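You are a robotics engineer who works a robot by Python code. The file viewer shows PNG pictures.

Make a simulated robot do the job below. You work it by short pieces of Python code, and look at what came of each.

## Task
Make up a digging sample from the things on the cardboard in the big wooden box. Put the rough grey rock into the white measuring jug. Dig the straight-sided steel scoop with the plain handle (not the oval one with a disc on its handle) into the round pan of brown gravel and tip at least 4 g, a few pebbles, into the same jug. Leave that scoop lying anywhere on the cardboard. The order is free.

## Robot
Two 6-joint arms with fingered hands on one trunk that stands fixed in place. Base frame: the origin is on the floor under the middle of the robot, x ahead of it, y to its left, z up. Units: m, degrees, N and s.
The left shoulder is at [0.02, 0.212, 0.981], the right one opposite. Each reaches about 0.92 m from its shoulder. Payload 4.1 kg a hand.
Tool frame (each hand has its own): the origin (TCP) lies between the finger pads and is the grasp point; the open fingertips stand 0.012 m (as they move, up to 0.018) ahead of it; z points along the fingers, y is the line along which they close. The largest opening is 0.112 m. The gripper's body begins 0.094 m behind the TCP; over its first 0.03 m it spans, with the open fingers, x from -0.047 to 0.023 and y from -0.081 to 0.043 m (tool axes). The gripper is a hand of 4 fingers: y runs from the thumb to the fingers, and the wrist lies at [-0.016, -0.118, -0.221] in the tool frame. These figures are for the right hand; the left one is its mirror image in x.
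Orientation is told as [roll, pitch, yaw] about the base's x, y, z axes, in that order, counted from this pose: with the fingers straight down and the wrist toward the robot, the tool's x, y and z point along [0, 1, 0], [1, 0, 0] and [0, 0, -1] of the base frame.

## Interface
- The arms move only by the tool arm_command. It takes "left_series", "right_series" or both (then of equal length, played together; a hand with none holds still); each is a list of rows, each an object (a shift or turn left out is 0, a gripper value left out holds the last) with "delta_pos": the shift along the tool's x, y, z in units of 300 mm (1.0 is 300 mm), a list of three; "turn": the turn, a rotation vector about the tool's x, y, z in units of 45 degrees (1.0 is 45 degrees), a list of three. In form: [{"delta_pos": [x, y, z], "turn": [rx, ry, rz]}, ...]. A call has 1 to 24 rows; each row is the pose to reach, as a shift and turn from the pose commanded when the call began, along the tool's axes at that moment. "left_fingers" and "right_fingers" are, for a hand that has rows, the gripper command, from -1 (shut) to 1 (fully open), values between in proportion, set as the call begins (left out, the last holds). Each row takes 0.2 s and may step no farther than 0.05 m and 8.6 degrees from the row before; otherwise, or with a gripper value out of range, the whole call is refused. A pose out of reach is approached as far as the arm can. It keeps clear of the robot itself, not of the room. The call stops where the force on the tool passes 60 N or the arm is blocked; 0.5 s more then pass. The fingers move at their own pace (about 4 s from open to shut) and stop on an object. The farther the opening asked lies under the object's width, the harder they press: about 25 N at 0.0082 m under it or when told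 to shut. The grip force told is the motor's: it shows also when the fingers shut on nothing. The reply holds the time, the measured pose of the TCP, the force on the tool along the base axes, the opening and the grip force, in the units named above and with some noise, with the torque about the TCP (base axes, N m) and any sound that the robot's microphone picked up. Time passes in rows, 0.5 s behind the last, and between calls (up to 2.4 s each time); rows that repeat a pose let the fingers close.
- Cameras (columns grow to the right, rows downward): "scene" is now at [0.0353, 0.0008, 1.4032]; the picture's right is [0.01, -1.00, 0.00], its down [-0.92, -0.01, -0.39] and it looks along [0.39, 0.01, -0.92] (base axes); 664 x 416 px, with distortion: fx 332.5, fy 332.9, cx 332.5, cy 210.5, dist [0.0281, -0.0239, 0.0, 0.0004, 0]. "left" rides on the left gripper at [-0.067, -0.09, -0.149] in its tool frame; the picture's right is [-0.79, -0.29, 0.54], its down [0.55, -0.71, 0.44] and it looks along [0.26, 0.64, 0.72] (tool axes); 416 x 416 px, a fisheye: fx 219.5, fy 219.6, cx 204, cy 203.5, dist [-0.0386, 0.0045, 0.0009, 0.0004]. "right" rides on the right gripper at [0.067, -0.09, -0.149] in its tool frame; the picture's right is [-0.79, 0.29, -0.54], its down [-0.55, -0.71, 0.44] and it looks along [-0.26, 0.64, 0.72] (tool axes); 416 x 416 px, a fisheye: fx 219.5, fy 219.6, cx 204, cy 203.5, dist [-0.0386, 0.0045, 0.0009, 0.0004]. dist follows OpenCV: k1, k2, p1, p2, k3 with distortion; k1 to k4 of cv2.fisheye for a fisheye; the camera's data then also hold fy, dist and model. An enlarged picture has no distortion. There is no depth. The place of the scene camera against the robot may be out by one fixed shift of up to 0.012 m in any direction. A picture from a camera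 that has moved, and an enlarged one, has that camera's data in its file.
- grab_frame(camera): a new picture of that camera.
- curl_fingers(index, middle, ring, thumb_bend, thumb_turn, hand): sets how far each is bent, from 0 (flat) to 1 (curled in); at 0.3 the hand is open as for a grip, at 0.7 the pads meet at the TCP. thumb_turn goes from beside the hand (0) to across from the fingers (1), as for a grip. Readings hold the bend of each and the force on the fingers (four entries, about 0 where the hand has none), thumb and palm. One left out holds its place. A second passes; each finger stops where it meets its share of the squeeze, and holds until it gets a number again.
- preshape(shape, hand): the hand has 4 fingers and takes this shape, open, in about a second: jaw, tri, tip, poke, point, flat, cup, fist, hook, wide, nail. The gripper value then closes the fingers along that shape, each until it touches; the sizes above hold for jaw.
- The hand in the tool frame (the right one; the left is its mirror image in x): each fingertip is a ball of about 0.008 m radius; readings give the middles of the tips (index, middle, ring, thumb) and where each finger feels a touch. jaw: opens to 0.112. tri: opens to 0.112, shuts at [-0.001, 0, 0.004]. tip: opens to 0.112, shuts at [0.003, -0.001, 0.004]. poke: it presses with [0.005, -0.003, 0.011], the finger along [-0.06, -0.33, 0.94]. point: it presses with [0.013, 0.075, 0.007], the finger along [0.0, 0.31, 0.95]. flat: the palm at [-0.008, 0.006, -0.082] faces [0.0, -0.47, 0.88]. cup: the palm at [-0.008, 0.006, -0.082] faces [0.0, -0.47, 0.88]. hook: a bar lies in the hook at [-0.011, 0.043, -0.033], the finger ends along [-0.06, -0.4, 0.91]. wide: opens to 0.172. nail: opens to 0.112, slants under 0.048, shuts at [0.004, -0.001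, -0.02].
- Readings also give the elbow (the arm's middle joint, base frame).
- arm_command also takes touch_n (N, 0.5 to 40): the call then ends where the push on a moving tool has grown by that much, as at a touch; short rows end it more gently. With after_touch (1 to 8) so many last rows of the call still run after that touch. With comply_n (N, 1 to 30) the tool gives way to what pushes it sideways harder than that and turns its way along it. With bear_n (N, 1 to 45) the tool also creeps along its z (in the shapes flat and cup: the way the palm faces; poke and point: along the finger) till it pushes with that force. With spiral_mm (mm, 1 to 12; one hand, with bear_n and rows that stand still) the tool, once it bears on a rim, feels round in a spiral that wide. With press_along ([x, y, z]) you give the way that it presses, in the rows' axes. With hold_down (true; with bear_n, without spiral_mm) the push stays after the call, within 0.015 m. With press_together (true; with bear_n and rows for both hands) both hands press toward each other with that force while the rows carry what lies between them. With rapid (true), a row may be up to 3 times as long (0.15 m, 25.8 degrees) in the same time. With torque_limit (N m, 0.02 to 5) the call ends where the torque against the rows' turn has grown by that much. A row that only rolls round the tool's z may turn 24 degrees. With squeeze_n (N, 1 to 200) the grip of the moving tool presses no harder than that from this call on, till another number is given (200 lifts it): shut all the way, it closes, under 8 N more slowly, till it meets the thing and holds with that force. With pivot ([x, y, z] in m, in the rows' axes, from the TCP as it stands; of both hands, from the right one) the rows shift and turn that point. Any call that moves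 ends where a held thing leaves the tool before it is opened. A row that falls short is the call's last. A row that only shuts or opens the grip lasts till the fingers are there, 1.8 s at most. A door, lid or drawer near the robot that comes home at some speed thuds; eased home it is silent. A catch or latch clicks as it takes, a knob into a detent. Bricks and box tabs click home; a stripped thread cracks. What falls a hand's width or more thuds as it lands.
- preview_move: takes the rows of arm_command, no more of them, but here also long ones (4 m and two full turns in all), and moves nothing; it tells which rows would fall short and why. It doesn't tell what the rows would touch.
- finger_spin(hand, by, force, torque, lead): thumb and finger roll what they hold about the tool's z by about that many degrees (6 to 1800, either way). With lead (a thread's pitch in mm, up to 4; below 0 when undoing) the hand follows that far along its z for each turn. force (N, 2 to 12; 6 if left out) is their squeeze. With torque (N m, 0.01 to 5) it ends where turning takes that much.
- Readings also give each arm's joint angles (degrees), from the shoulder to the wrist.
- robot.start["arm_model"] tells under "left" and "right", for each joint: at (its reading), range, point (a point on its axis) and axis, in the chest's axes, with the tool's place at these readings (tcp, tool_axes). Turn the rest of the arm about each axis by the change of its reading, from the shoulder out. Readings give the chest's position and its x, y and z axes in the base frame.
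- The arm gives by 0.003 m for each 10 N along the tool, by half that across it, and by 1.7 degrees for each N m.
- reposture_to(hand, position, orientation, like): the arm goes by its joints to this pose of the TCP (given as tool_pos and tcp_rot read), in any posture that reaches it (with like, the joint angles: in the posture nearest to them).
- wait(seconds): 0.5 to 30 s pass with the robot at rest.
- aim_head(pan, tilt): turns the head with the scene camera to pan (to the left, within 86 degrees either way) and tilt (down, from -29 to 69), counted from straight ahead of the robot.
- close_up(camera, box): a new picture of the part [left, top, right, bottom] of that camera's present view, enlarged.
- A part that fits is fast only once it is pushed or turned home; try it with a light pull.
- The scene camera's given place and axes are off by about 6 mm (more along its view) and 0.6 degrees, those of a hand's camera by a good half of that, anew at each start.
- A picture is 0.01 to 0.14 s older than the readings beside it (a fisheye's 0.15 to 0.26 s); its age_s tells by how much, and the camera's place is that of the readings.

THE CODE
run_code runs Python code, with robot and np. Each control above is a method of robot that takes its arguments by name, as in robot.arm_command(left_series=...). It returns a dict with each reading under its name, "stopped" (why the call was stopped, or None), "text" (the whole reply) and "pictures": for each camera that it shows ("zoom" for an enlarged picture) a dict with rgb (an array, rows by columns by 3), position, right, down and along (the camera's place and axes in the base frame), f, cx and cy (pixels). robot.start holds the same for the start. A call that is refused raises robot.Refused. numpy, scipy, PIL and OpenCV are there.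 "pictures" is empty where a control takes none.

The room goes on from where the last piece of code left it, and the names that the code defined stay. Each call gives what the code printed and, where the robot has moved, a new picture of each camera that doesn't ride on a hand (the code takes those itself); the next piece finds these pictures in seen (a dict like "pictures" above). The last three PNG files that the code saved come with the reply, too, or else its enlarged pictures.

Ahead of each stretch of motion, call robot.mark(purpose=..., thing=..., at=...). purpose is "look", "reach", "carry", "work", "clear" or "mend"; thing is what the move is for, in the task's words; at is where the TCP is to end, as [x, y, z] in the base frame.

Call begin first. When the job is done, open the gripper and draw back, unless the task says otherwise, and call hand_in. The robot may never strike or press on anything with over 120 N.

Request:
begin()

```text
The code runs in /workdir/runs/start0.
time_s: 0.0
left_tool_pos: [0.551, 0.152, 0.6814]
left_tcp_rot: [-0.1, 0.0, -11.5]
left_force: [0.1, 0.3, 0.3]
left_wrist_torque: [0.02, 0.05, 0.03]
left_finger_gap: 0.1116
left_gripper_force: 0.0
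left_shape: jaw
left_bend: [0.3, 0.3, 0.3, 0.3, 0.97]
left_finger forces: [0.0, 0.1, 0.1, 0.0, 0.0, 0.0]
left_fingertips: [[-0.0128, 0.0631, 0.0041], [0.0119, 0.0642, 0.0041], [0.0336, 0.0645, -0.0002], [0.0007, -0.0645, 0.0025]]
left_joint angles: [-5.6, 54.7, 0.0, 105.9, 38.3, -20.6, -52.9]
left_elbow: [0.3428, 0.2471, 1.1664]
right_tool_pos: [0.5394, -0.3301, 0.6395]
right_tcp_rot: [0.0, 0.0, -11.5]
right_force: [0.2, -0.5, -0.7]
right_wrist_torque: [-0.02, 0.01, 0.01]
right_finger_gap: 0.1117
right_gripper_force: 0.1
right_shape: jaw
right_bend: [0.3, 0.3, 0.3, 0.3, 0.97]
right_finger forces: [0.0, 0.0, 0.1, 0.0, 0.0, 0.0]
right_fingertips: [[0.0126, 0.0621, 0.0033], [-0.0113, 0.0637, 0.004], [-0.0338, 0.0638, -0.0002], [0.0004, -0.0644, 0.0017]]
right_joint angles: [12.9, 54.2, 0.0, 105.6, 33.1, -26.6, -43.9]
right_elbow: [0.337, -0.3439, 1.1326]
chest position: [0.0001, -0.0001, 0.9813]
chest axes: [[1.0, 0.0, 0.0], [0.0, 1.0, 0.0], [0.0, 0.0, 1.0]]
head pan, tilt: [0.7, 66.9]
at 0 s; pictures: scene
```

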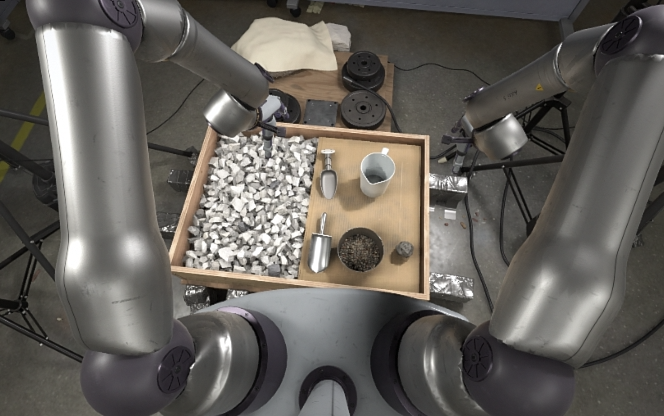

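```python
from PIL import Image
import json
print(robot.start.keys())
print({k:v for k,v in robot.start['pictures']['scene'].items() if k!='rgb'})
print(robot.start['arm_model'])
def save(p,name,scale=1):
    im=Image.fromarray(np.asarray(p['rgb']).astype(np.uint8))
    if scale!=1: im=im.resize((int(im.width*scale),int(im.height*scale)),Image.LANCZOS)
    im.save(name)
r=robot.close_up(camera='scene',box=[280,130,450,300])
z0=r['pictures']['zoom']; save(z0,'z0.png')
print({k:v for k,v in z0.items() if k!='rgb'}, z0['rgb'].shape)
r=robot.grab_frame(camera='left'); l0=r['pictures']['left']; save(l0,'l0.png',2)
r=robot.grab_frame(camera='right'); r0=r['pictures']['right']; save(r0,'r0.png',2)
print({k:v for k,v in l0.items() if k!='rgb'})
print({k:v for k,v in r0.items() if k!='rgb'})
```

```text
dict_keys(['stopped', 'text', 'time_s', 'left_tool_pos', 'left_tcp_rot', 'left_force', 'left_wrist_torque', 'left_finger_gap', 'left_gripper_force', 'left_shape', 'left_bend', 'left_finger forces', 'left_fingertips', 'left_joint angles', 'left_elbow', 'right_tool_pos', 'right_tcp_rot', 'right_force', 'right_wrist_torque', 'right_finger_gap', 'right_gripper_force', 'right_shape', 'right_bend', 'right_finger forces', 'right_fingertips', 'right_joint angles', 'right_elbow', 'chest position', 'chest axes', 'head pan, tilt', 'pictures', 'arm_model'])
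{'position': array([3.5300e-02, 8.0000e-04, 1.4032e+00]), 'right': array([ 0.0131, -0.9999,  0.    ]), 'down': array([-0.9199, -0.012 , -0.3919]), 'along': array([ 0.3919,  0.0051, -0.92  ]), 'f': 332.5, 'cx': 332.5, 'cy': 210.5, 'fy': 332.9, 'dist': array([ 0.0281, -0.0239,  0.    ,  0.0004,  0.    ]), 'model': 'radial', 'age_s': 0.077}
{'left': {'at': [-5.63, 54.68, 0.0, 105.93, 38.27, -20.6, -52.95], 'range': [[-129.0, 129.0], [-84.0, 118.0], [0.0, 0.0], [2.0, 147.0], [-164.0, 164.0], [-115.0, 115.0], [-172.0, 172.0]], 'point': [[0.02, 0.1566, -0.1514], [0.02, 0.2119, 0.0], [0.1107, 0.2257, 0.0637], [0.3432, 0.2456, 0.1852], [0.4069, 0.2148, 0.1191], [0.4384, 0.1921, -0.0781], [0.4797, 0.1837, -0.134]], 'axis': [[0.0, 0.3429, 0.9394], [0.0981, 0.9348, -0.3413], [0.0, 0.0, 0.0], [0.0981, 0.9348, -0.3413], [-0.3303, 0.354, 0.875], [-0.5045, 0.7173, -0.4807], [-0.5898, 0.1203, 0.7985]], 'slides': [False, False, False, False, False, False, False], 'tcp': [0.551, 0.1523, -0.2994], 'tool_axes': [[0.1993, 0.9799, -0.0004], [0.98, -0.1993, 0.0002], [0.0001, -0.0004, -1.0]]}, 'right': {'at': [12.91, 54.17, 0.0, 105.65, 33.05, -26.64, -43.93], 'range': [[-129.0, 129.0], [-84.0, 118.0], [0.0, 0.0], [2.0, 147.0], [-164.0, 164.0], [-115.0, 115.0], [-172.0, 172.0]], 'point': [[0.02, -0.1566, -0.1514], [0.02, -0.2119, 0.0], [0.1082, -0.2533, 0.0545], [0.3349, -0.3444, 0.1523], [0.3983, -0.3334, 0.0798], [0.4196, -0.323, -0.1197], [0.4609, -0.3314, -0.1756]], 'axis': [[0.0, 0.3429, -0.9394], [0.2235, 0.9156, 0.3342], [0.0, 0.0, 0.0], [0.2235, 0.9156, 0.3342], [0.3363, 0.2494, -0.9082], [0.6863, 0.5954, 0.4177], [0.5897, -0.1194, -0.7987]], 'slides': [False, False, False, False, False, False, False], 'tcp': [0.5387, -0.3303, -0.3411], 'tool_axes': [[0.1989, 0.98, 0.0003], [0.98, -0.1989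, -0.0002], [-0.0001, 0.0003, -1.0]]}}
{'position': array([3.5300e-02, 8.0000e-04, 1.4032e+00]), 'right': array([ 0.0131, -0.9999,  0.    ]), 'down': array([-0.9199, -0.012 , -0.3919]), 'along': array([ 0.3919,  0.0051, -0.92  ]), 'f': 814.4, 'cx': 252.8, 'cy': 196.4, 'age_s': 0.077} (415, 664, 3)
{'position': array([0.4497, 0.1045, 0.8301]), 'right': array([-0.4383, -0.7203, -0.5377]), 'down': array([-0.5862,  0.6826, -0.4365]), 'along': array([ 0.6814,  0.124 , -0.7214]), 'f': 219.5, 'cx': 204.0, 'cy': 203.5, 'fy': 219.6, 'dist': array([-0.0386,  0.0045,  0.0009,  0.0004]), 'model': 'fisheye', 'age_s': 0.189}
{'position': array([ 0.4625, -0.2466,  0.7889]), 'right': array([ 0.1228, -0.8336,  0.5385]), 'down': array([-0.8062, -0.4002, -0.4357]), 'along': array([ 0.5788, -0.3806, -0.7212]), 'f': 219.5, 'cx': 204.0, 'cy': 203.5, 'fy': 219.6, 'dist': array([-0.0386,  0.0045,  0.0009,  0.0004]), 'model': 'fisheye', 'age_s': 0.22}
at 0 s; pictures: z0.png, l0.png, r0.png
```

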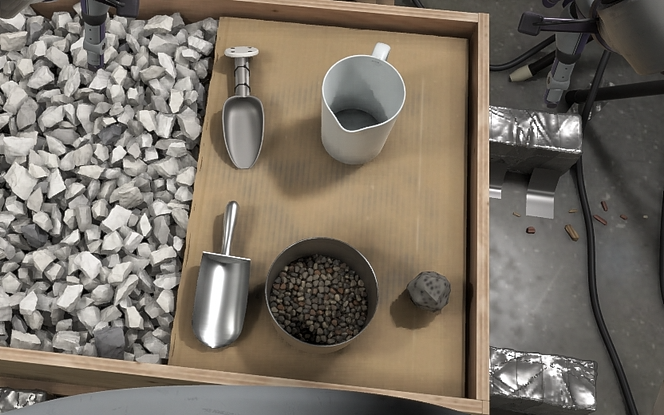

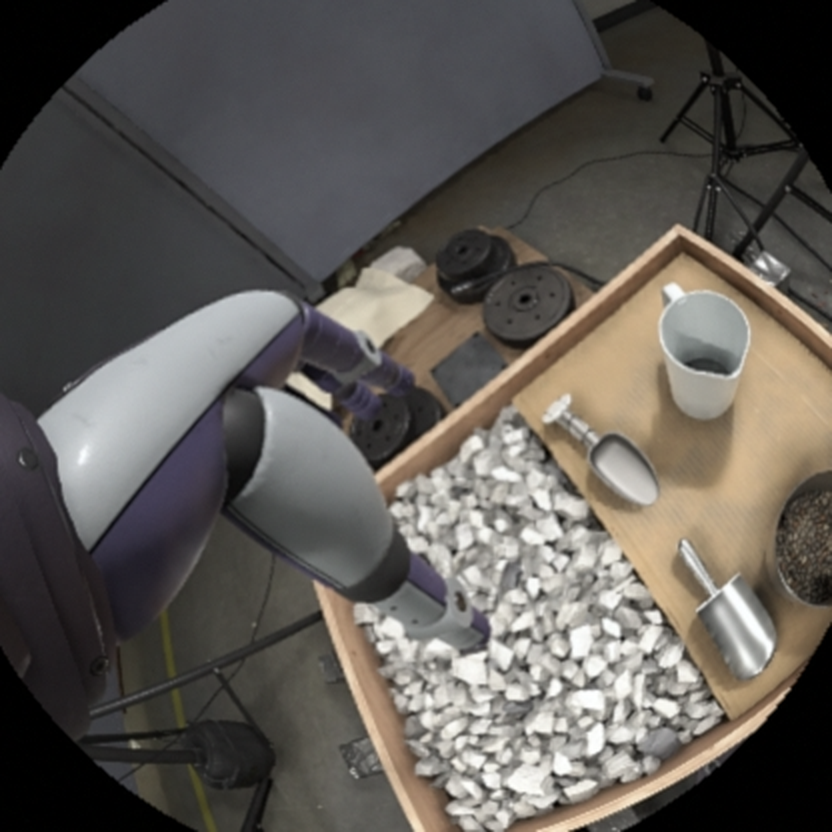

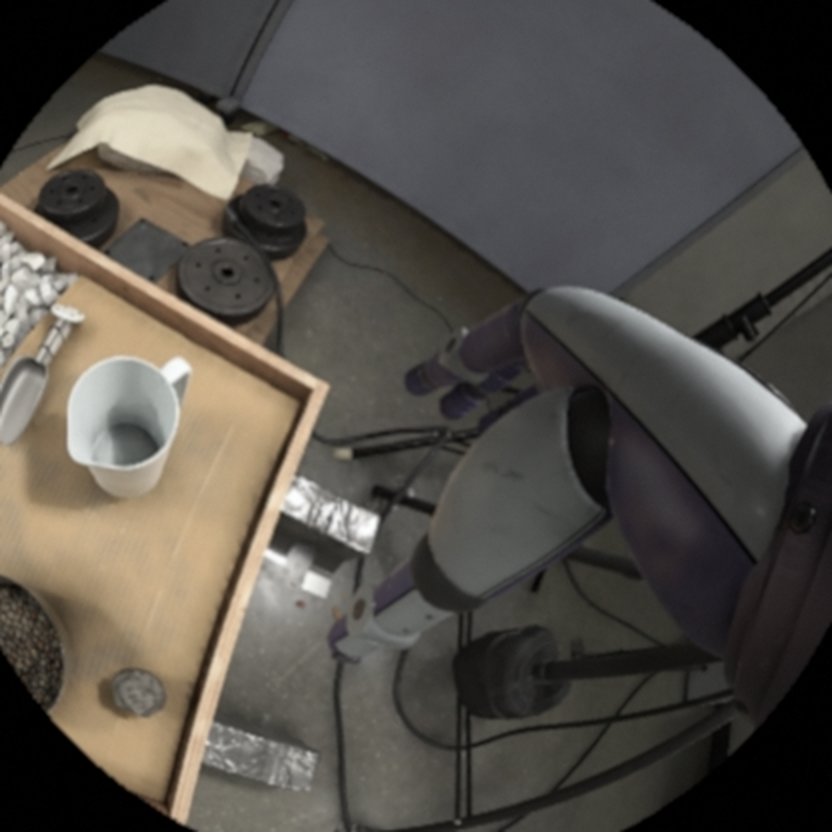

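```python
import cv2
def ray(p,u,v):
    fx=p['f']; fy=p.get('fy',fx)
    K=np.array([[fx,0,p['cx']],[0,fy,p['cy']],[0,0,1.]])
    pt=np.array([[[u,v]]],float)
    if p.get('model')=='fisheye':
        xy=cv2.fisheye.undistortPoints(pt,K,np.array(p['dist'],float))[0,0]
    elif p.get('model')=='radial':
        xy=cv2.undistortPoints(pt,K,np.array(p['dist'],float))[0,0]
    else: xy=np.array([(u-p['cx'])/fx,(v-p['cy'])/fy])
    d=xy[0]*np.array(p['right'])+xy[1]*np.array(p['down'])+np.array(p['along'])
    return np.array(p['position'],float),d/np.linalg.norm(d)
def proj(p,X):
    X=np.atleast_2d(np.array(X,float))-np.array(p['position'])
    c=np.stack([X@np.array(p['right']),X@np.array(p['down']),X@np.array(p['along'])],1)
    fx=p['f']; fy=p.get('fy',fx)
    if p.get('model')=='fisheye':
        r=np.hypot(c[:,0],c[:,1]); th=np.arctan2(r,c[:,2]); k=p['dist']
        td=th*(1+k[0]*th**2+k[1]*th**4+k[2]*th**6+k[3]*th**8)
        x=c[:,0]/r*td; y=c[:,1]/r*td
    elif p.get('model')=='radial':
        x=c[:,0]/c[:,2]; y=c[:,1]/c[:,2]; k=p['dist']; r2=x*x+y*y
        s=1+k[0]*r2+k[1]*r2*r2+k[4]*r2**3
        x,y=x*s+2*k[2]*x*y+k[3]*(r2+2*x*x), y*s+k[2]*(r2+2*y*y)+2*k[3]*x*y
    else: x=c[:,0]/c[:,2]; y=c[:,1]/c[:,2]
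    return np.stack([fx*x+p['cx'],fy*y+p['cy']],1)
def tri(*obs):
    A=np.zeros((3,3)); b=np.zeros(3); rs=[]
    for p,u,v in obs:
        o,d=ray(p,u,v); M=np.eye(3)-np.outer(d,d); A+=M; b+=M@o; rs.append((o,M))
    X=np.linalg.solve(A,b)
    return X.round(4),[round(float(np.linalg.norm(M@(X-o))),4) for o,M in rs]
def onz(p,u,v,z):
    o,d=ray(p,u,v); return (o+d*(z-o[2])/d[2]).round(4)
def cu(cam,box,name,scale=1):
    p=robot.close_up(camera=cam,box=box)['pictures']['zoom']; save(p,name,scale); print(name,p['rgb'].shape,p['f']); return p
zs=cu('scene',[285,205,400,280],'zs.png',2)
zl=cu('left',[315,255,410,350],'zl.png',2)
zr=cu('right',[0,270,110,380],'zr.png',2)
```

```text
zs.png (415, 664, 3) 1845.3
zl.png (416, 416, 3) 221.5
zr.png (416, 416, 3) 230.3
at 0 s; pictures: zs.png, zl.png, zr.png
```

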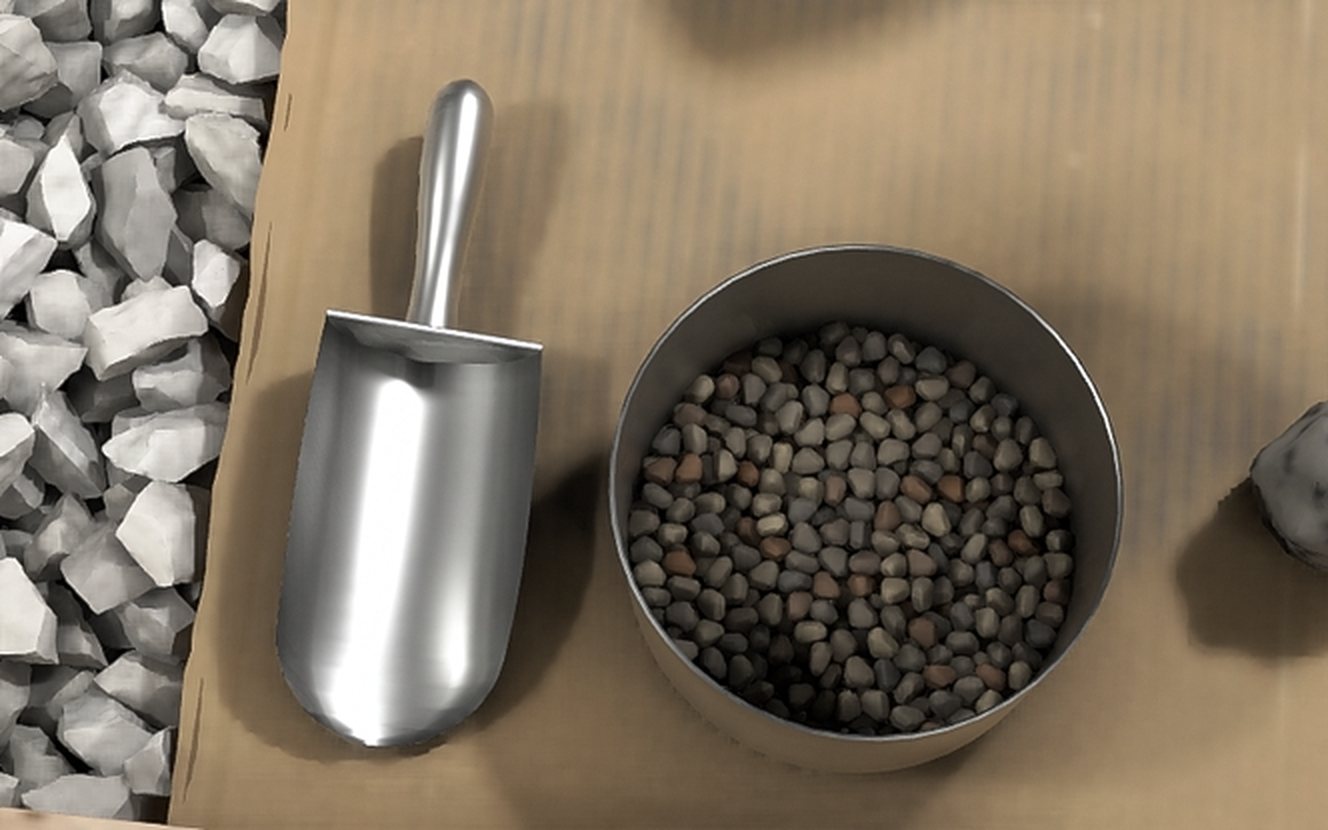

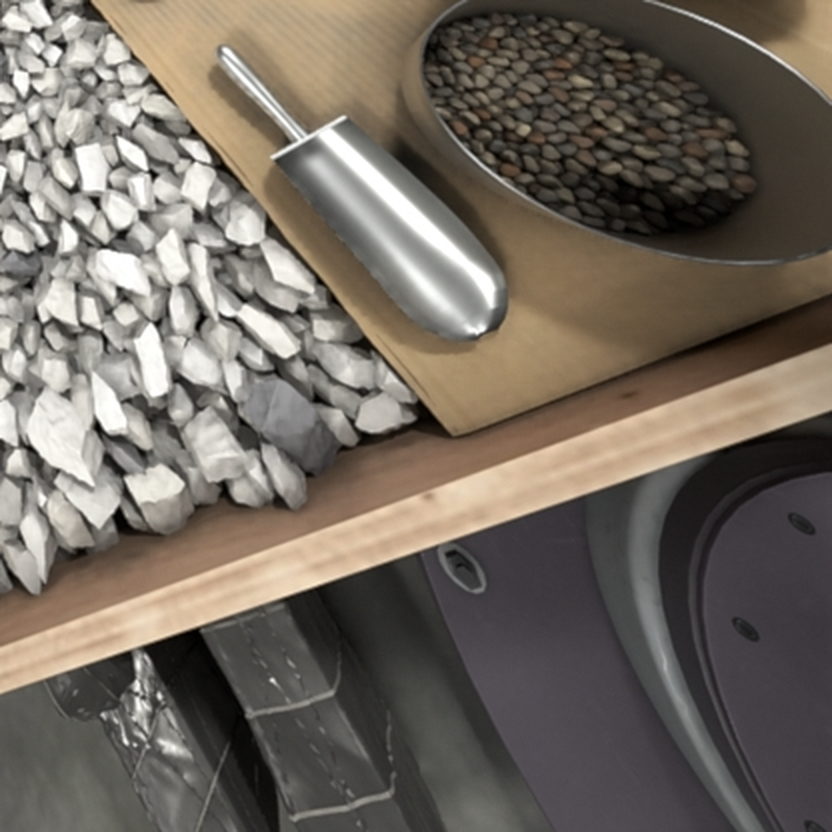

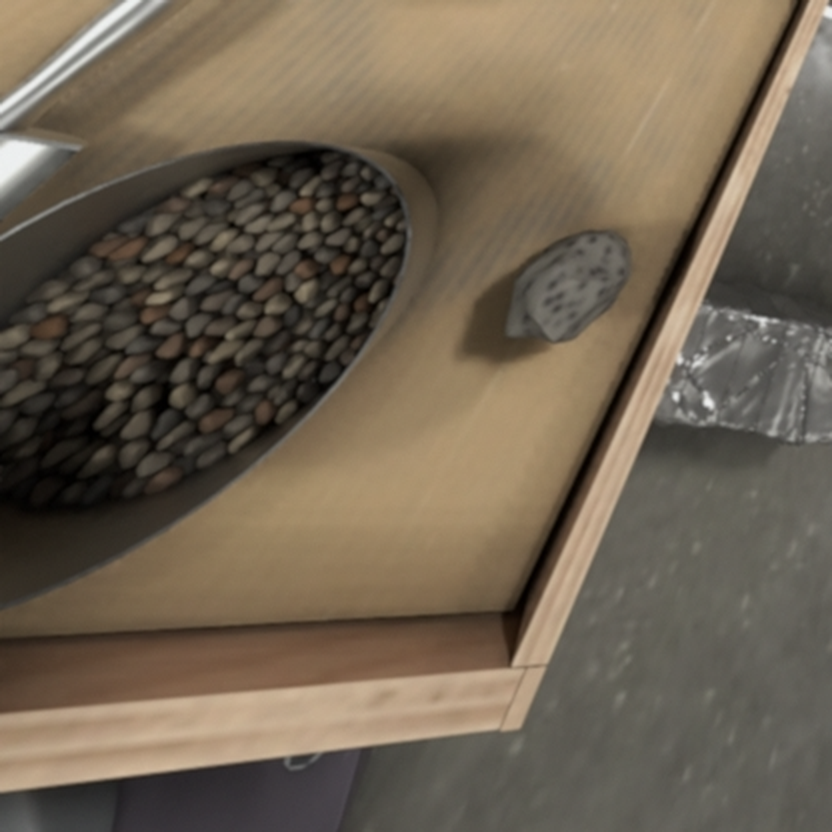

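```python
def h(p,u,v,s=2): return (p,(u+0.5)/s-0.5,(v+0.5)/s-0.5)
print({k:v for k,v in zl.items() if k!='rgb'})
print('scoop back L',tri(h(zs,328,311),h(zl,273,157)))
print('scoop back R',tri(h(zs,542,346),h(zl,346,117),h(zr,82,147)))
print('handle end',tri(h(zs,466,82),h(zl,221,47)))
print('handle root',tri(h(zs,428,324),h(zl,298,138)))
print('tip',tri(h(zs,380,746),h(zl,487,333)))
print('pebble orange',tri(h(zs,952,488),h(zr,305,205)))
print('pebble orange2',tri(h(zs,1020,542),h(zr,341,265)))
print('pebble orange2',tri(h(zs,775,547),h(zr,153,313)))
print('pebble white',tri(h(zs,770,524),h(zr,160,298)))
print('cardboard corner',tri(h(z0,168,364,1),h(zl,452,436)))
js=cu('scene',[310,135,425,210],'js.png',2)
jl=cu('left',[315,135,390,210],'jl.png',2)
jr=cu('right',[25,172,103,250],'jr.png',2)
```

```text
{'position': array([0.4497, 0.1045, 0.8301]), 'right': array([-0.4383, -0.7203, -0.5377]), 'down': array([-0.5862,  0.6826, -0.4365]), 'along': array([ 0.6814,  0.124 , -0.7214]), 'f': 221.5, 'cx': -59.2, 'cy': -59.2, 'age_s': 0.189}
scoop back L (array([0.4233, 0.0749, 0.2889]), [0.003, 0.003])
scoop back R (array([0.4163, 0.0063, 0.269 ]), [0.0036, 0.0013, 0.0032])
handle end (array([0.5022, 0.034 , 0.2907]), [0.0017, 0.0017])
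handle root (array([0.4236, 0.0457, 0.2742]), [0.0006, 0.0006])
tip (array([0.2922, 0.0564, 0.2498]), [0.0023, 0.0023])
pebble orange (array([ 0.3851, -0.109 ,  0.2695]), [0.018, 0.018])
pebble orange2 (array([ 0.3635, -0.1356,  0.2616]), [0.0104, 0.0104])
pebble orange2 (array([ 0.351 , -0.0677,  0.2665]), [0.003, 0.003])
pebble white (array([ 0.3575, -0.0663,  0.269 ]), [0.0034, 0.0034])
cardboard corner (array([0.2673, 0.1216, 0.2508]), [0.0021, 0.0021])
js.png (415, 664, 3) 1843.3
jl.png (416, 416, 3) 595.8
jr.png (416, 416, 3) 655.3
at 0 s; pictures: js.png, jl.png, jr.png
```

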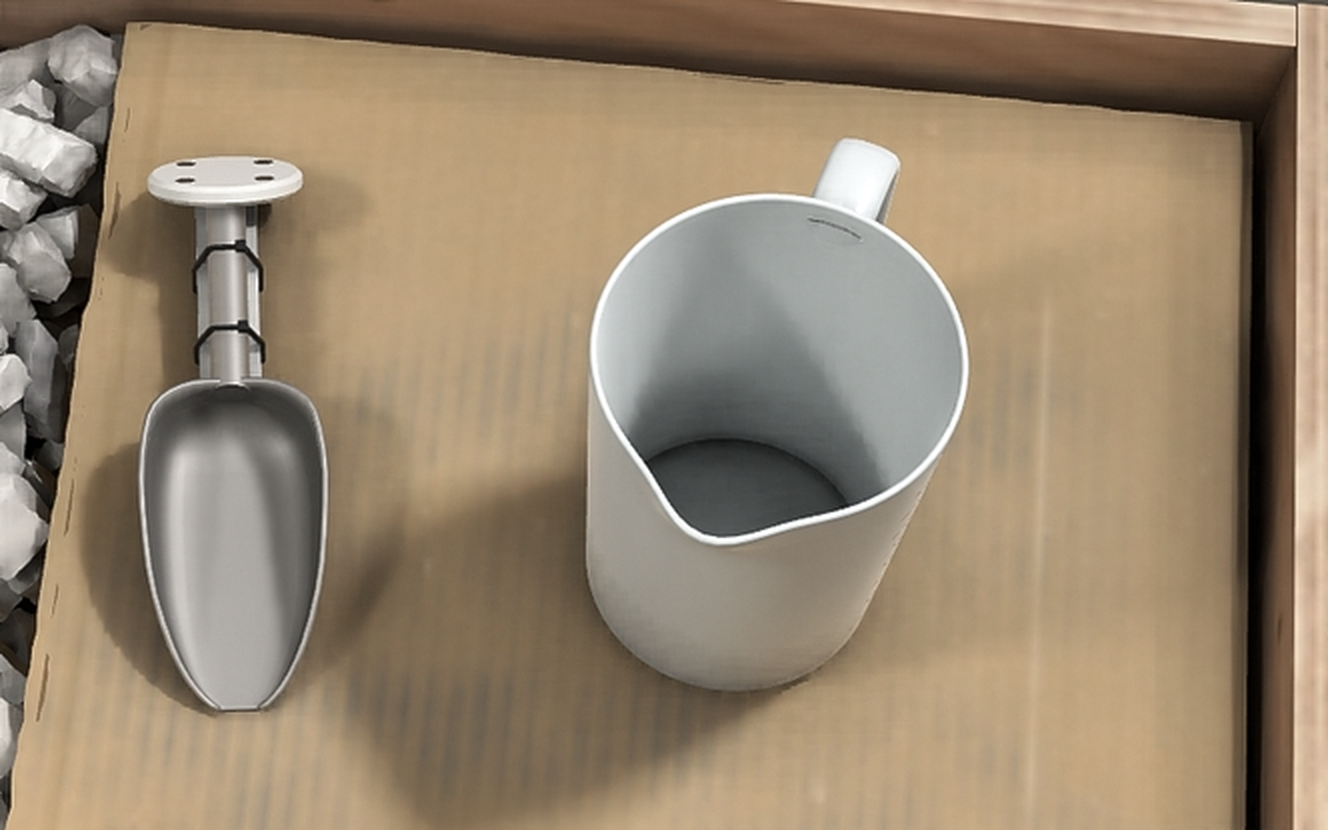

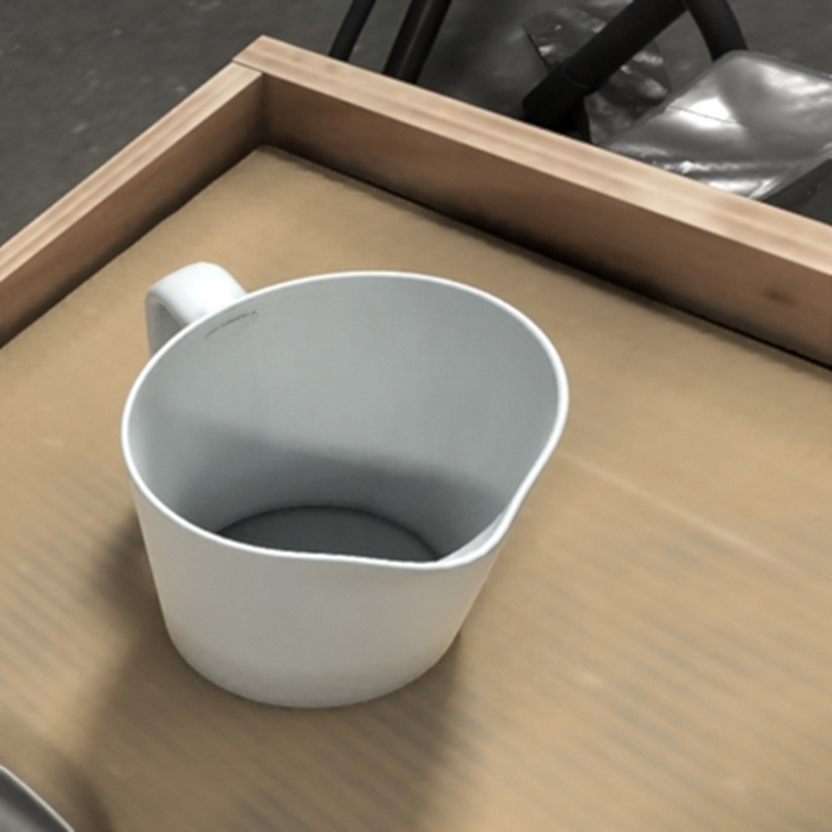

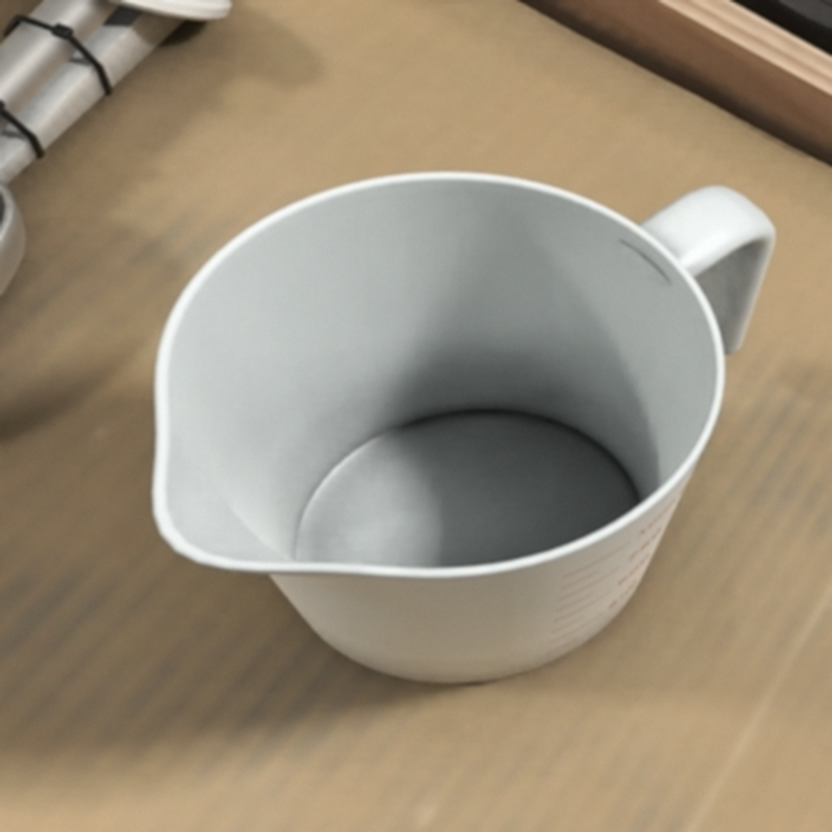

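```python
cs=cu('scene',[345,228,460,303],'cs.png',2)
cl=cu('left',[245,185,335,275],'cl.png',2)
cr=cu('right',[0,125,170,235],'cr.png',3)
```

```text
cs.png (415, 664, 3) 1845.3
cl.png (416, 416, 3) 774.1
cr.png (416, 416, 3) 297.0
at 0 s; pictures: cs.png, cl.png, cr.png
```

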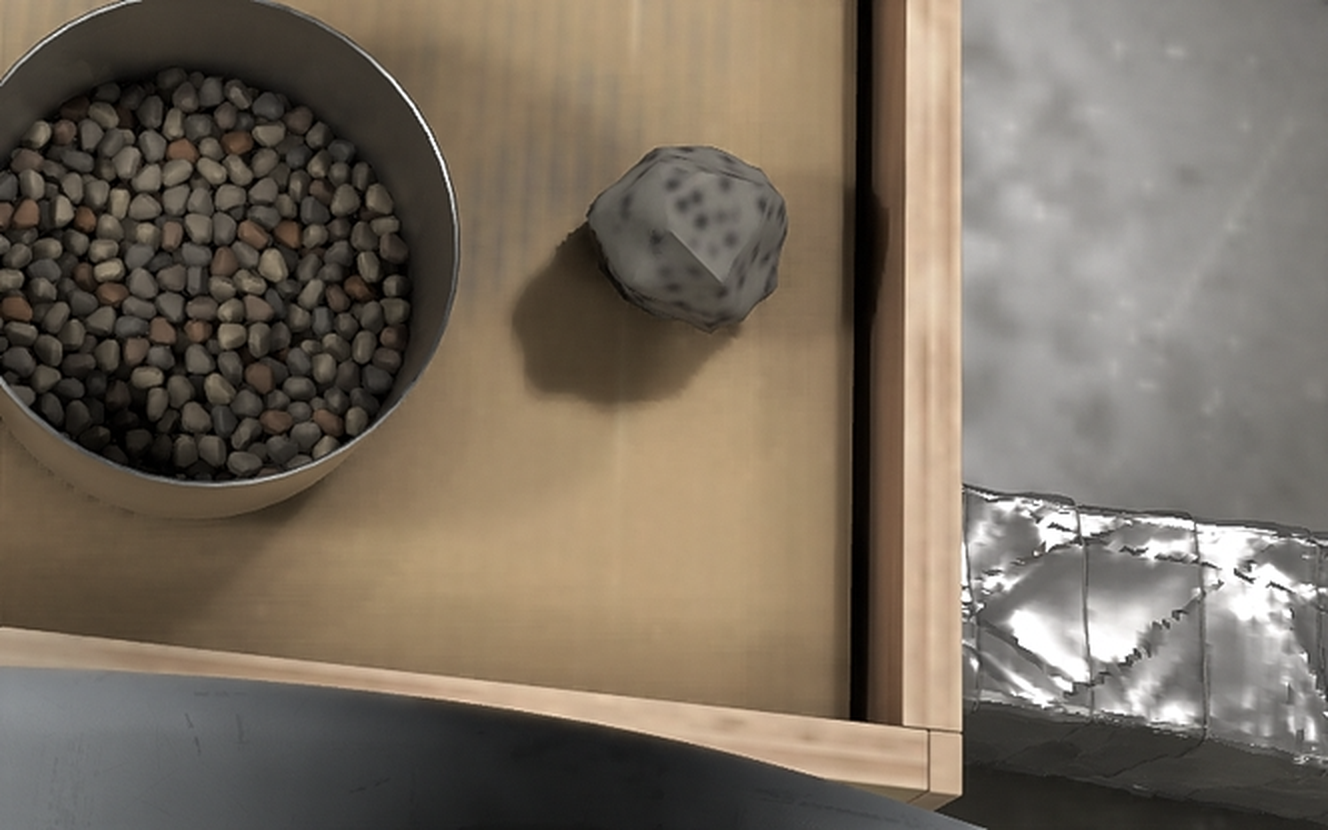

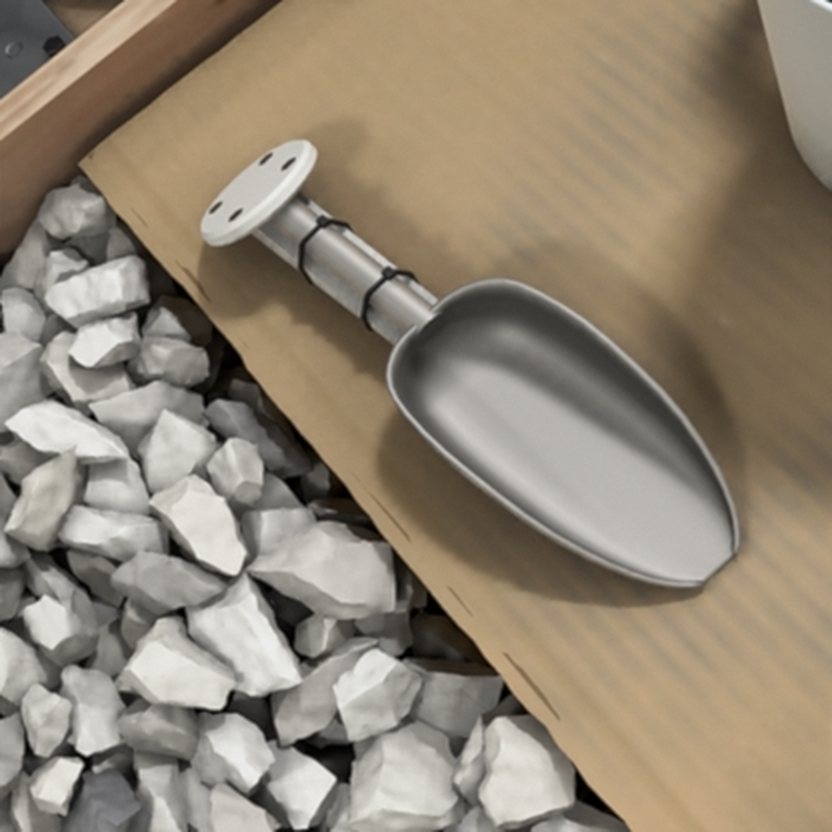

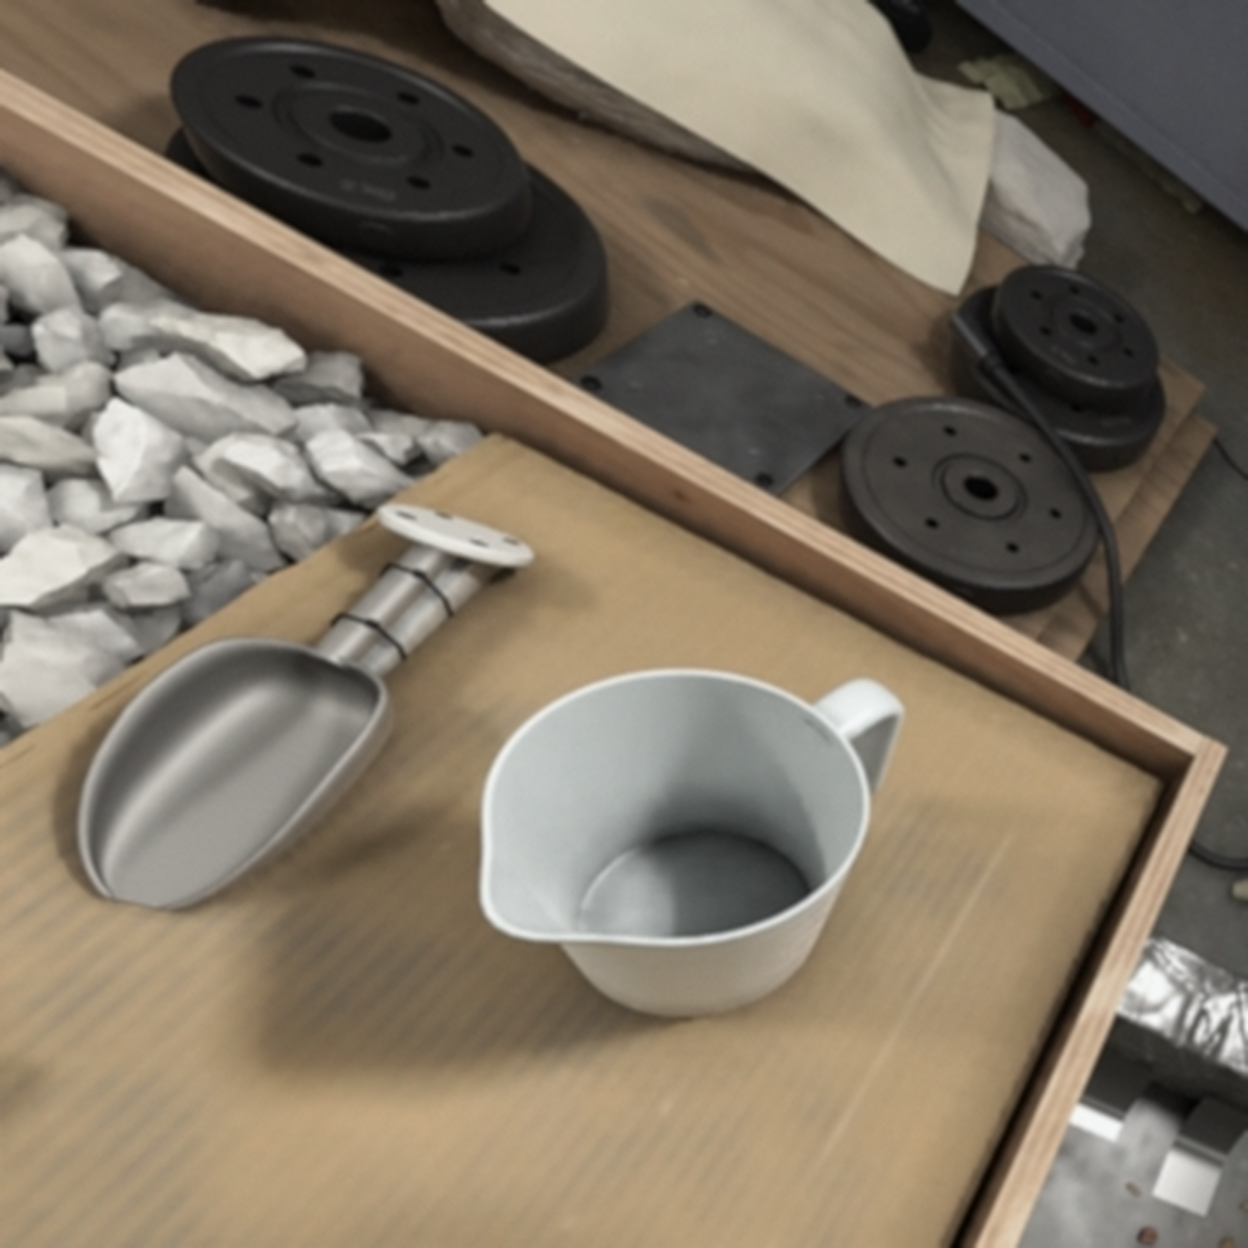

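```python
from scipy.optimize import least_squares
from scipy.spatial.transform import Rotation as Ro
for p in (z0,zs,js,cs): p['cam']='s'
for p in (l0,zl,jl,cl): p['cam']='l'
for p in (r0,zr,jr,cr): p['cam']='r'
pts={
'cbFL':[h(js,127,22),h(cl,79,163),h(cr,494,434,3)],
'cbFR':[h(js,1250,123),h(jl,262,147),h(cr,1161,780,3)],
'boxFRin':[h(js,1296,47),h(jl,264,73),h(cr,1194,756,3)],
'boxNRin':[h(cs,902,727),h(zr,511,666)],
'boxNRout':[h(cs,962,794),h(zr,520,729)],
'h1':[h(js,185,163),h(cl,215,208),h(cr,447,516,3)],
'h2':[h(js,264,162),h(cl,265,159),h(cr,511,543,3)],
'h3':[h(js,184,180),h(cl,236,215),h(cr,407,515,3)],
'h4':[h(js,264,178),h(cl,289,163),h(cr,481,541,3)],
'ot1':[h(js,218,710),h(cl,703,584),h(cr,110,898,3)],
'ot2':[h(js,263,710),h(cl,736,551),h(cr,178,907,3)],
'zip1':[h(js,241,246),h(cl,322,222),h(jr,63,32)],
'zip2':[h(js,243,326),h(cl,390,273)],
'jm1':[h(js,808,219),h(jl,205,337),h(jr,620,240)],
'jm2':[h(js,860,237),h(jl,256,313),h(jr,671,281)],
'sbL':[h(zs,328,311),h(zl,273,157)],
'sbR':[h(zs,542,346),h(zl,346,117),h(zr,82,147)],
'peb1':[h(zs,775,547),h(zr,153,313)],
'peb2':[h(zs,770,524),h(zr,160,298)],
}
def adj(p,x):
    q=dict(p); R=Ro.from_rotvec(x[3:]).as_matrix()
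    q['position']=np.array(p['position'])+x[:3]
    for k in('right','down','along'): q[k]=R@np.array(p[k])
    return q
def bundle(pts,sig):
    cams=list(sig); names=list(pts)
    x0=np.concatenate([np.zeros(6*len(cams))]+[tri(*pts[n])[0] for n in names])
    def res(x):
        C={c:x[6*i:6*i+6] for i,c in enumerate(cams)}; out=[]
        for c in cams: out+=list(C[c][:3]/sig[c][0])+list(C[c][3:]/np.radians(sig[c][1]))
        for j,n in enumerate(names):
            X=x[6*len(cams)+3*j:][:3]
            for p,u,v in pts[n]:
                o,d=ray(adj(p,C[p['cam']]),u,v); e=(X-o)/np.linalg.norm(X-o)-d
                out+=list(e/0.0012)
        return np.array(out)
    s=least_squares(res,x0,loss='soft_l1',x_scale=0.001)
    return {c:s.x[6*i:6*i+6] for i,c in enumerate(cams)}
CC=bundle(pts,{'s':(0.007,0.5),'l':(0.003,0.3),'r':(0.003,0.3)})
for c in CC: print(c,CC[c][:3].round(4),np.degrees(CC[c][3:]).round(2))
def A(p): return adj(p,CC[p['cam']])
def tri2(*obs): return tri(*[(A(p),u,v) for p,u,v in obs])
for n in pts: print(n,tri2(*pts[n]))
print('handle end',tri2(h(zs,466,82),h(zl,221,47)))
print('handle root',tri2(h(zs,428,324),h(zl,298,138)))
print('tip',tri2(h(zs,380,746),h(zl,487,333)))
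```

```text
s [-0.001  -0.0042 -0.0038] [-0.08  0.1   0.14]
l [-0.0012  0.0012  0.0011] [ 0.04 -0.05  0.03]
r [ 0.0015 -0.0005 -0.0005] [-0.12  0.09 -0.27]
cbFL (array([0.8627, 0.0648, 0.233 ]), [0.0002, 0.0004, 0.0005])
cbFR (array([ 0.8232, -0.3556,  0.2356]), [0.0008, 0.0007, 0.0012])
boxFRin (array([ 0.8299, -0.3644,  0.2733]), [0.0004, 0.0002, 0.0005])
boxNRin (array([ 0.2165, -0.3048,  0.2754]), [0.0, 0.0])
boxNRout (array([ 0.1969, -0.3203,  0.2774]), [0.0001, 0.0001])
h1 (array([0.7892, 0.0406, 0.25  ]), [0.0001, 0.0003, 0.0003])
h2 (array([0.7889, 0.0121, 0.2518]), [0.0004, 0.0005, 0.0005])
h3 (array([0.7676, 0.0397, 0.2721]), [0.0003, 0.0003, 0.0003])
h4 (array([0.769 , 0.0111, 0.2727]), [0.0006, 0.0004, 0.0009])
ot1 (array([0.5735, 0.024 , 0.2386]), [0.0001, 0.0002, 0.0001])
ot2 (array([0.5767, 0.0084, 0.233 ]), [0.0004, 0.0005, 0.0008])
zip1 (array([0.7417, 0.0194, 0.2696]), [0.0003, 0.0003, 0.0002])
zip2 (array([0.7084, 0.0177, 0.2702]), [0.0, 0.0])
jm1 (array([ 0.6899, -0.1671,  0.3731]), [0.0003, 0.0001, 0.0003])
jm2 (array([ 0.684 , -0.1842,  0.3718]), [0.0004, 0.0, 0.0004])
sbL (array([0.4226, 0.0732, 0.2751]), [0.0005, 0.0005])
sbR (array([0.4157, 0.0051, 0.2628]), [0.0004, 0.0004, 0.0003])
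peb1 (array([ 0.3501, -0.0702,  0.2628]), [0.0, 0.0])
peb2 (array([ 0.3566, -0.0688,  0.2653]), [0.0003, 0.0003])
handle end (array([0.5042, 0.0314, 0.2719]), [0.0001, 0.0001])
handle root (array([0.423 , 0.0435, 0.2601]), [0.0017, 0.0017])
tip (array([0.2894, 0.0543, 0.2404]), [0.0005, 0.0005])
at 0 s; pictures: none, as the robot has not moved
```

```python
def fitcirc(obs,x0,fixz=None):
    def res(x):
        z=fixz if fixz is not None else x[2]
        out=[]
        for p,u,v in obs:
            o,d=ray(A(p),u,v); P=o+d*(z-o[2])/d[2]; out.append(np.hypot(*(P[:2]-x[:2]))-x[3])
        return np.array(out)
    s=least_squares(res,x0); return s.x.round(4),np.abs(s.fun).max().round(4)
panrim=[h(zs,*q) for q in [(860,245),(611,480),(1123,490),(870,739),(1060,334),(690,310),(700,675),(1040,680)]]+[h(zl,*q) for q in [(421,60),(750,264),(620,239),(500,178),(740,37),(800,80)]]+[h(zr,*q) for q in [(295,141),(411,225),(100,187),(350,370),(200,511),(100,567)]]
print('pan rim',fitcirc(panrim,[0.36,-0.1,0.3,0.08]))
jugrim=[h(js,*q) for q in [(770,196),(594,350),(966,365),(660,228),(920,268),(900,486)]]+[h(jl,*q) for q in [(370,273),(125,430),(565,395),(200,533),(500,301),(200,321)]]+[h(jr,*q) for q in [(450,175),(721,370),(600,539),(250,231),(600,208)]]
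print('jug rim',fitcirc(jugrim,[0.62,-0.15,0.38,0.06]))
jugbase=[h(js,*q) for q in [(730,691),(620,637),(830,655)]]+[h(jl,*q) for q in [(315,708),(210,678),(420,674)]]+[h(jr,*q) for q in [(460,682),(350,656),(570,650)]]
print('jug base',fitcirc(jugbase,[0.62,-0.15,0.24,0.05]))
print('pan base',fitcirc([h(zs,*q) for q in [(865,772),(760,750),(970,745),(680,692)]]+[h(zr,*q) for q in [(440,220),(420,172),(425,290)]]+[h(zl,403,90)],[0.36,-0.1,0.24,0.08]))
print('rock',tri2(h(cs,688,236),h(zr,568,286)), tri2(h(cs,688,236),h(r0,138,692)))
for q in [(587,213),(657,147),(715,146),(758,168),(787,215),(775,290),(710,332),(630,303),(600,265),(722,283),(670,230)]:
    print(q,onz(A(cs),*h(cs,*q)[1:],0.258))
print('cb near L',tri2(h(z0,168,364,1),h(zl,452,436)), onz(A(zl),*h(zl,452,436)[1:],0.237))
rs=cu('scene',[385,232,425,266],'rs.png',1.5)
rr=cu('right',[50,326,90,366],'rr.png',2)
sl=cu('left',[330,263,392,345],'sl.png',3)
for p,c in ((rs,'s'),(rr,'r'),(sl,'l')): p['cam']=c
```

```text
pan rim (array([ 0.3548, -0.0953,  0.315 ,  0.0775]), np.float64(0.0023))
jug rim (array([ 0.6336, -0.1548,  0.3816,  0.0591]), np.float64(0.002))
jug base (array([ 0.6338, -0.1556,  0.2383,  0.05  ]), np.float64(0.001))
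pan base (array([ 0.3552, -0.0958,  0.2668,  0.0772]), np.float64(0.0023))
rock (array([ 0.3671, -0.2498,  0.2787]), [0.0007, 0.0007]) (array([ 0.368 , -0.2505,  0.2756]), [0.0007, 0.0007])
(587, 213) [ 0.3801 -0.2231  0.258 ]
(657, 147) [ 0.4026 -0.247   0.258 ]
(715, 146) [ 0.4032 -0.2658  0.258 ]
(758, 168) [ 0.396  -0.2792  0.258 ]
(787, 215) [ 0.3804 -0.2873  0.258 ]
(775, 290) [ 0.3556 -0.2815  0.258 ]
(710, 332) [ 0.3415 -0.2598  0.258 ]
(630, 303) [ 0.3506 -0.2351  0.258 ]
(600, 265) [ 0.3629 -0.2263  0.258 ]
(722, 283) [ 0.3576 -0.2648  0.258 ]
(670, 230) [ 0.3748 -0.2494  0.258 ]
cb near L (array([0.2643, 0.1201, 0.2428]), [0.0012, 0.0012]) [0.2623 0.1214 0.237 ]
rs.png (415, 664, 3) 4067.7
rr.png (416, 416, 3) 737.4
sl.png (416, 416, 3) 438.6
at 0 s; pictures: rs.png, rr.png, sl.png
```

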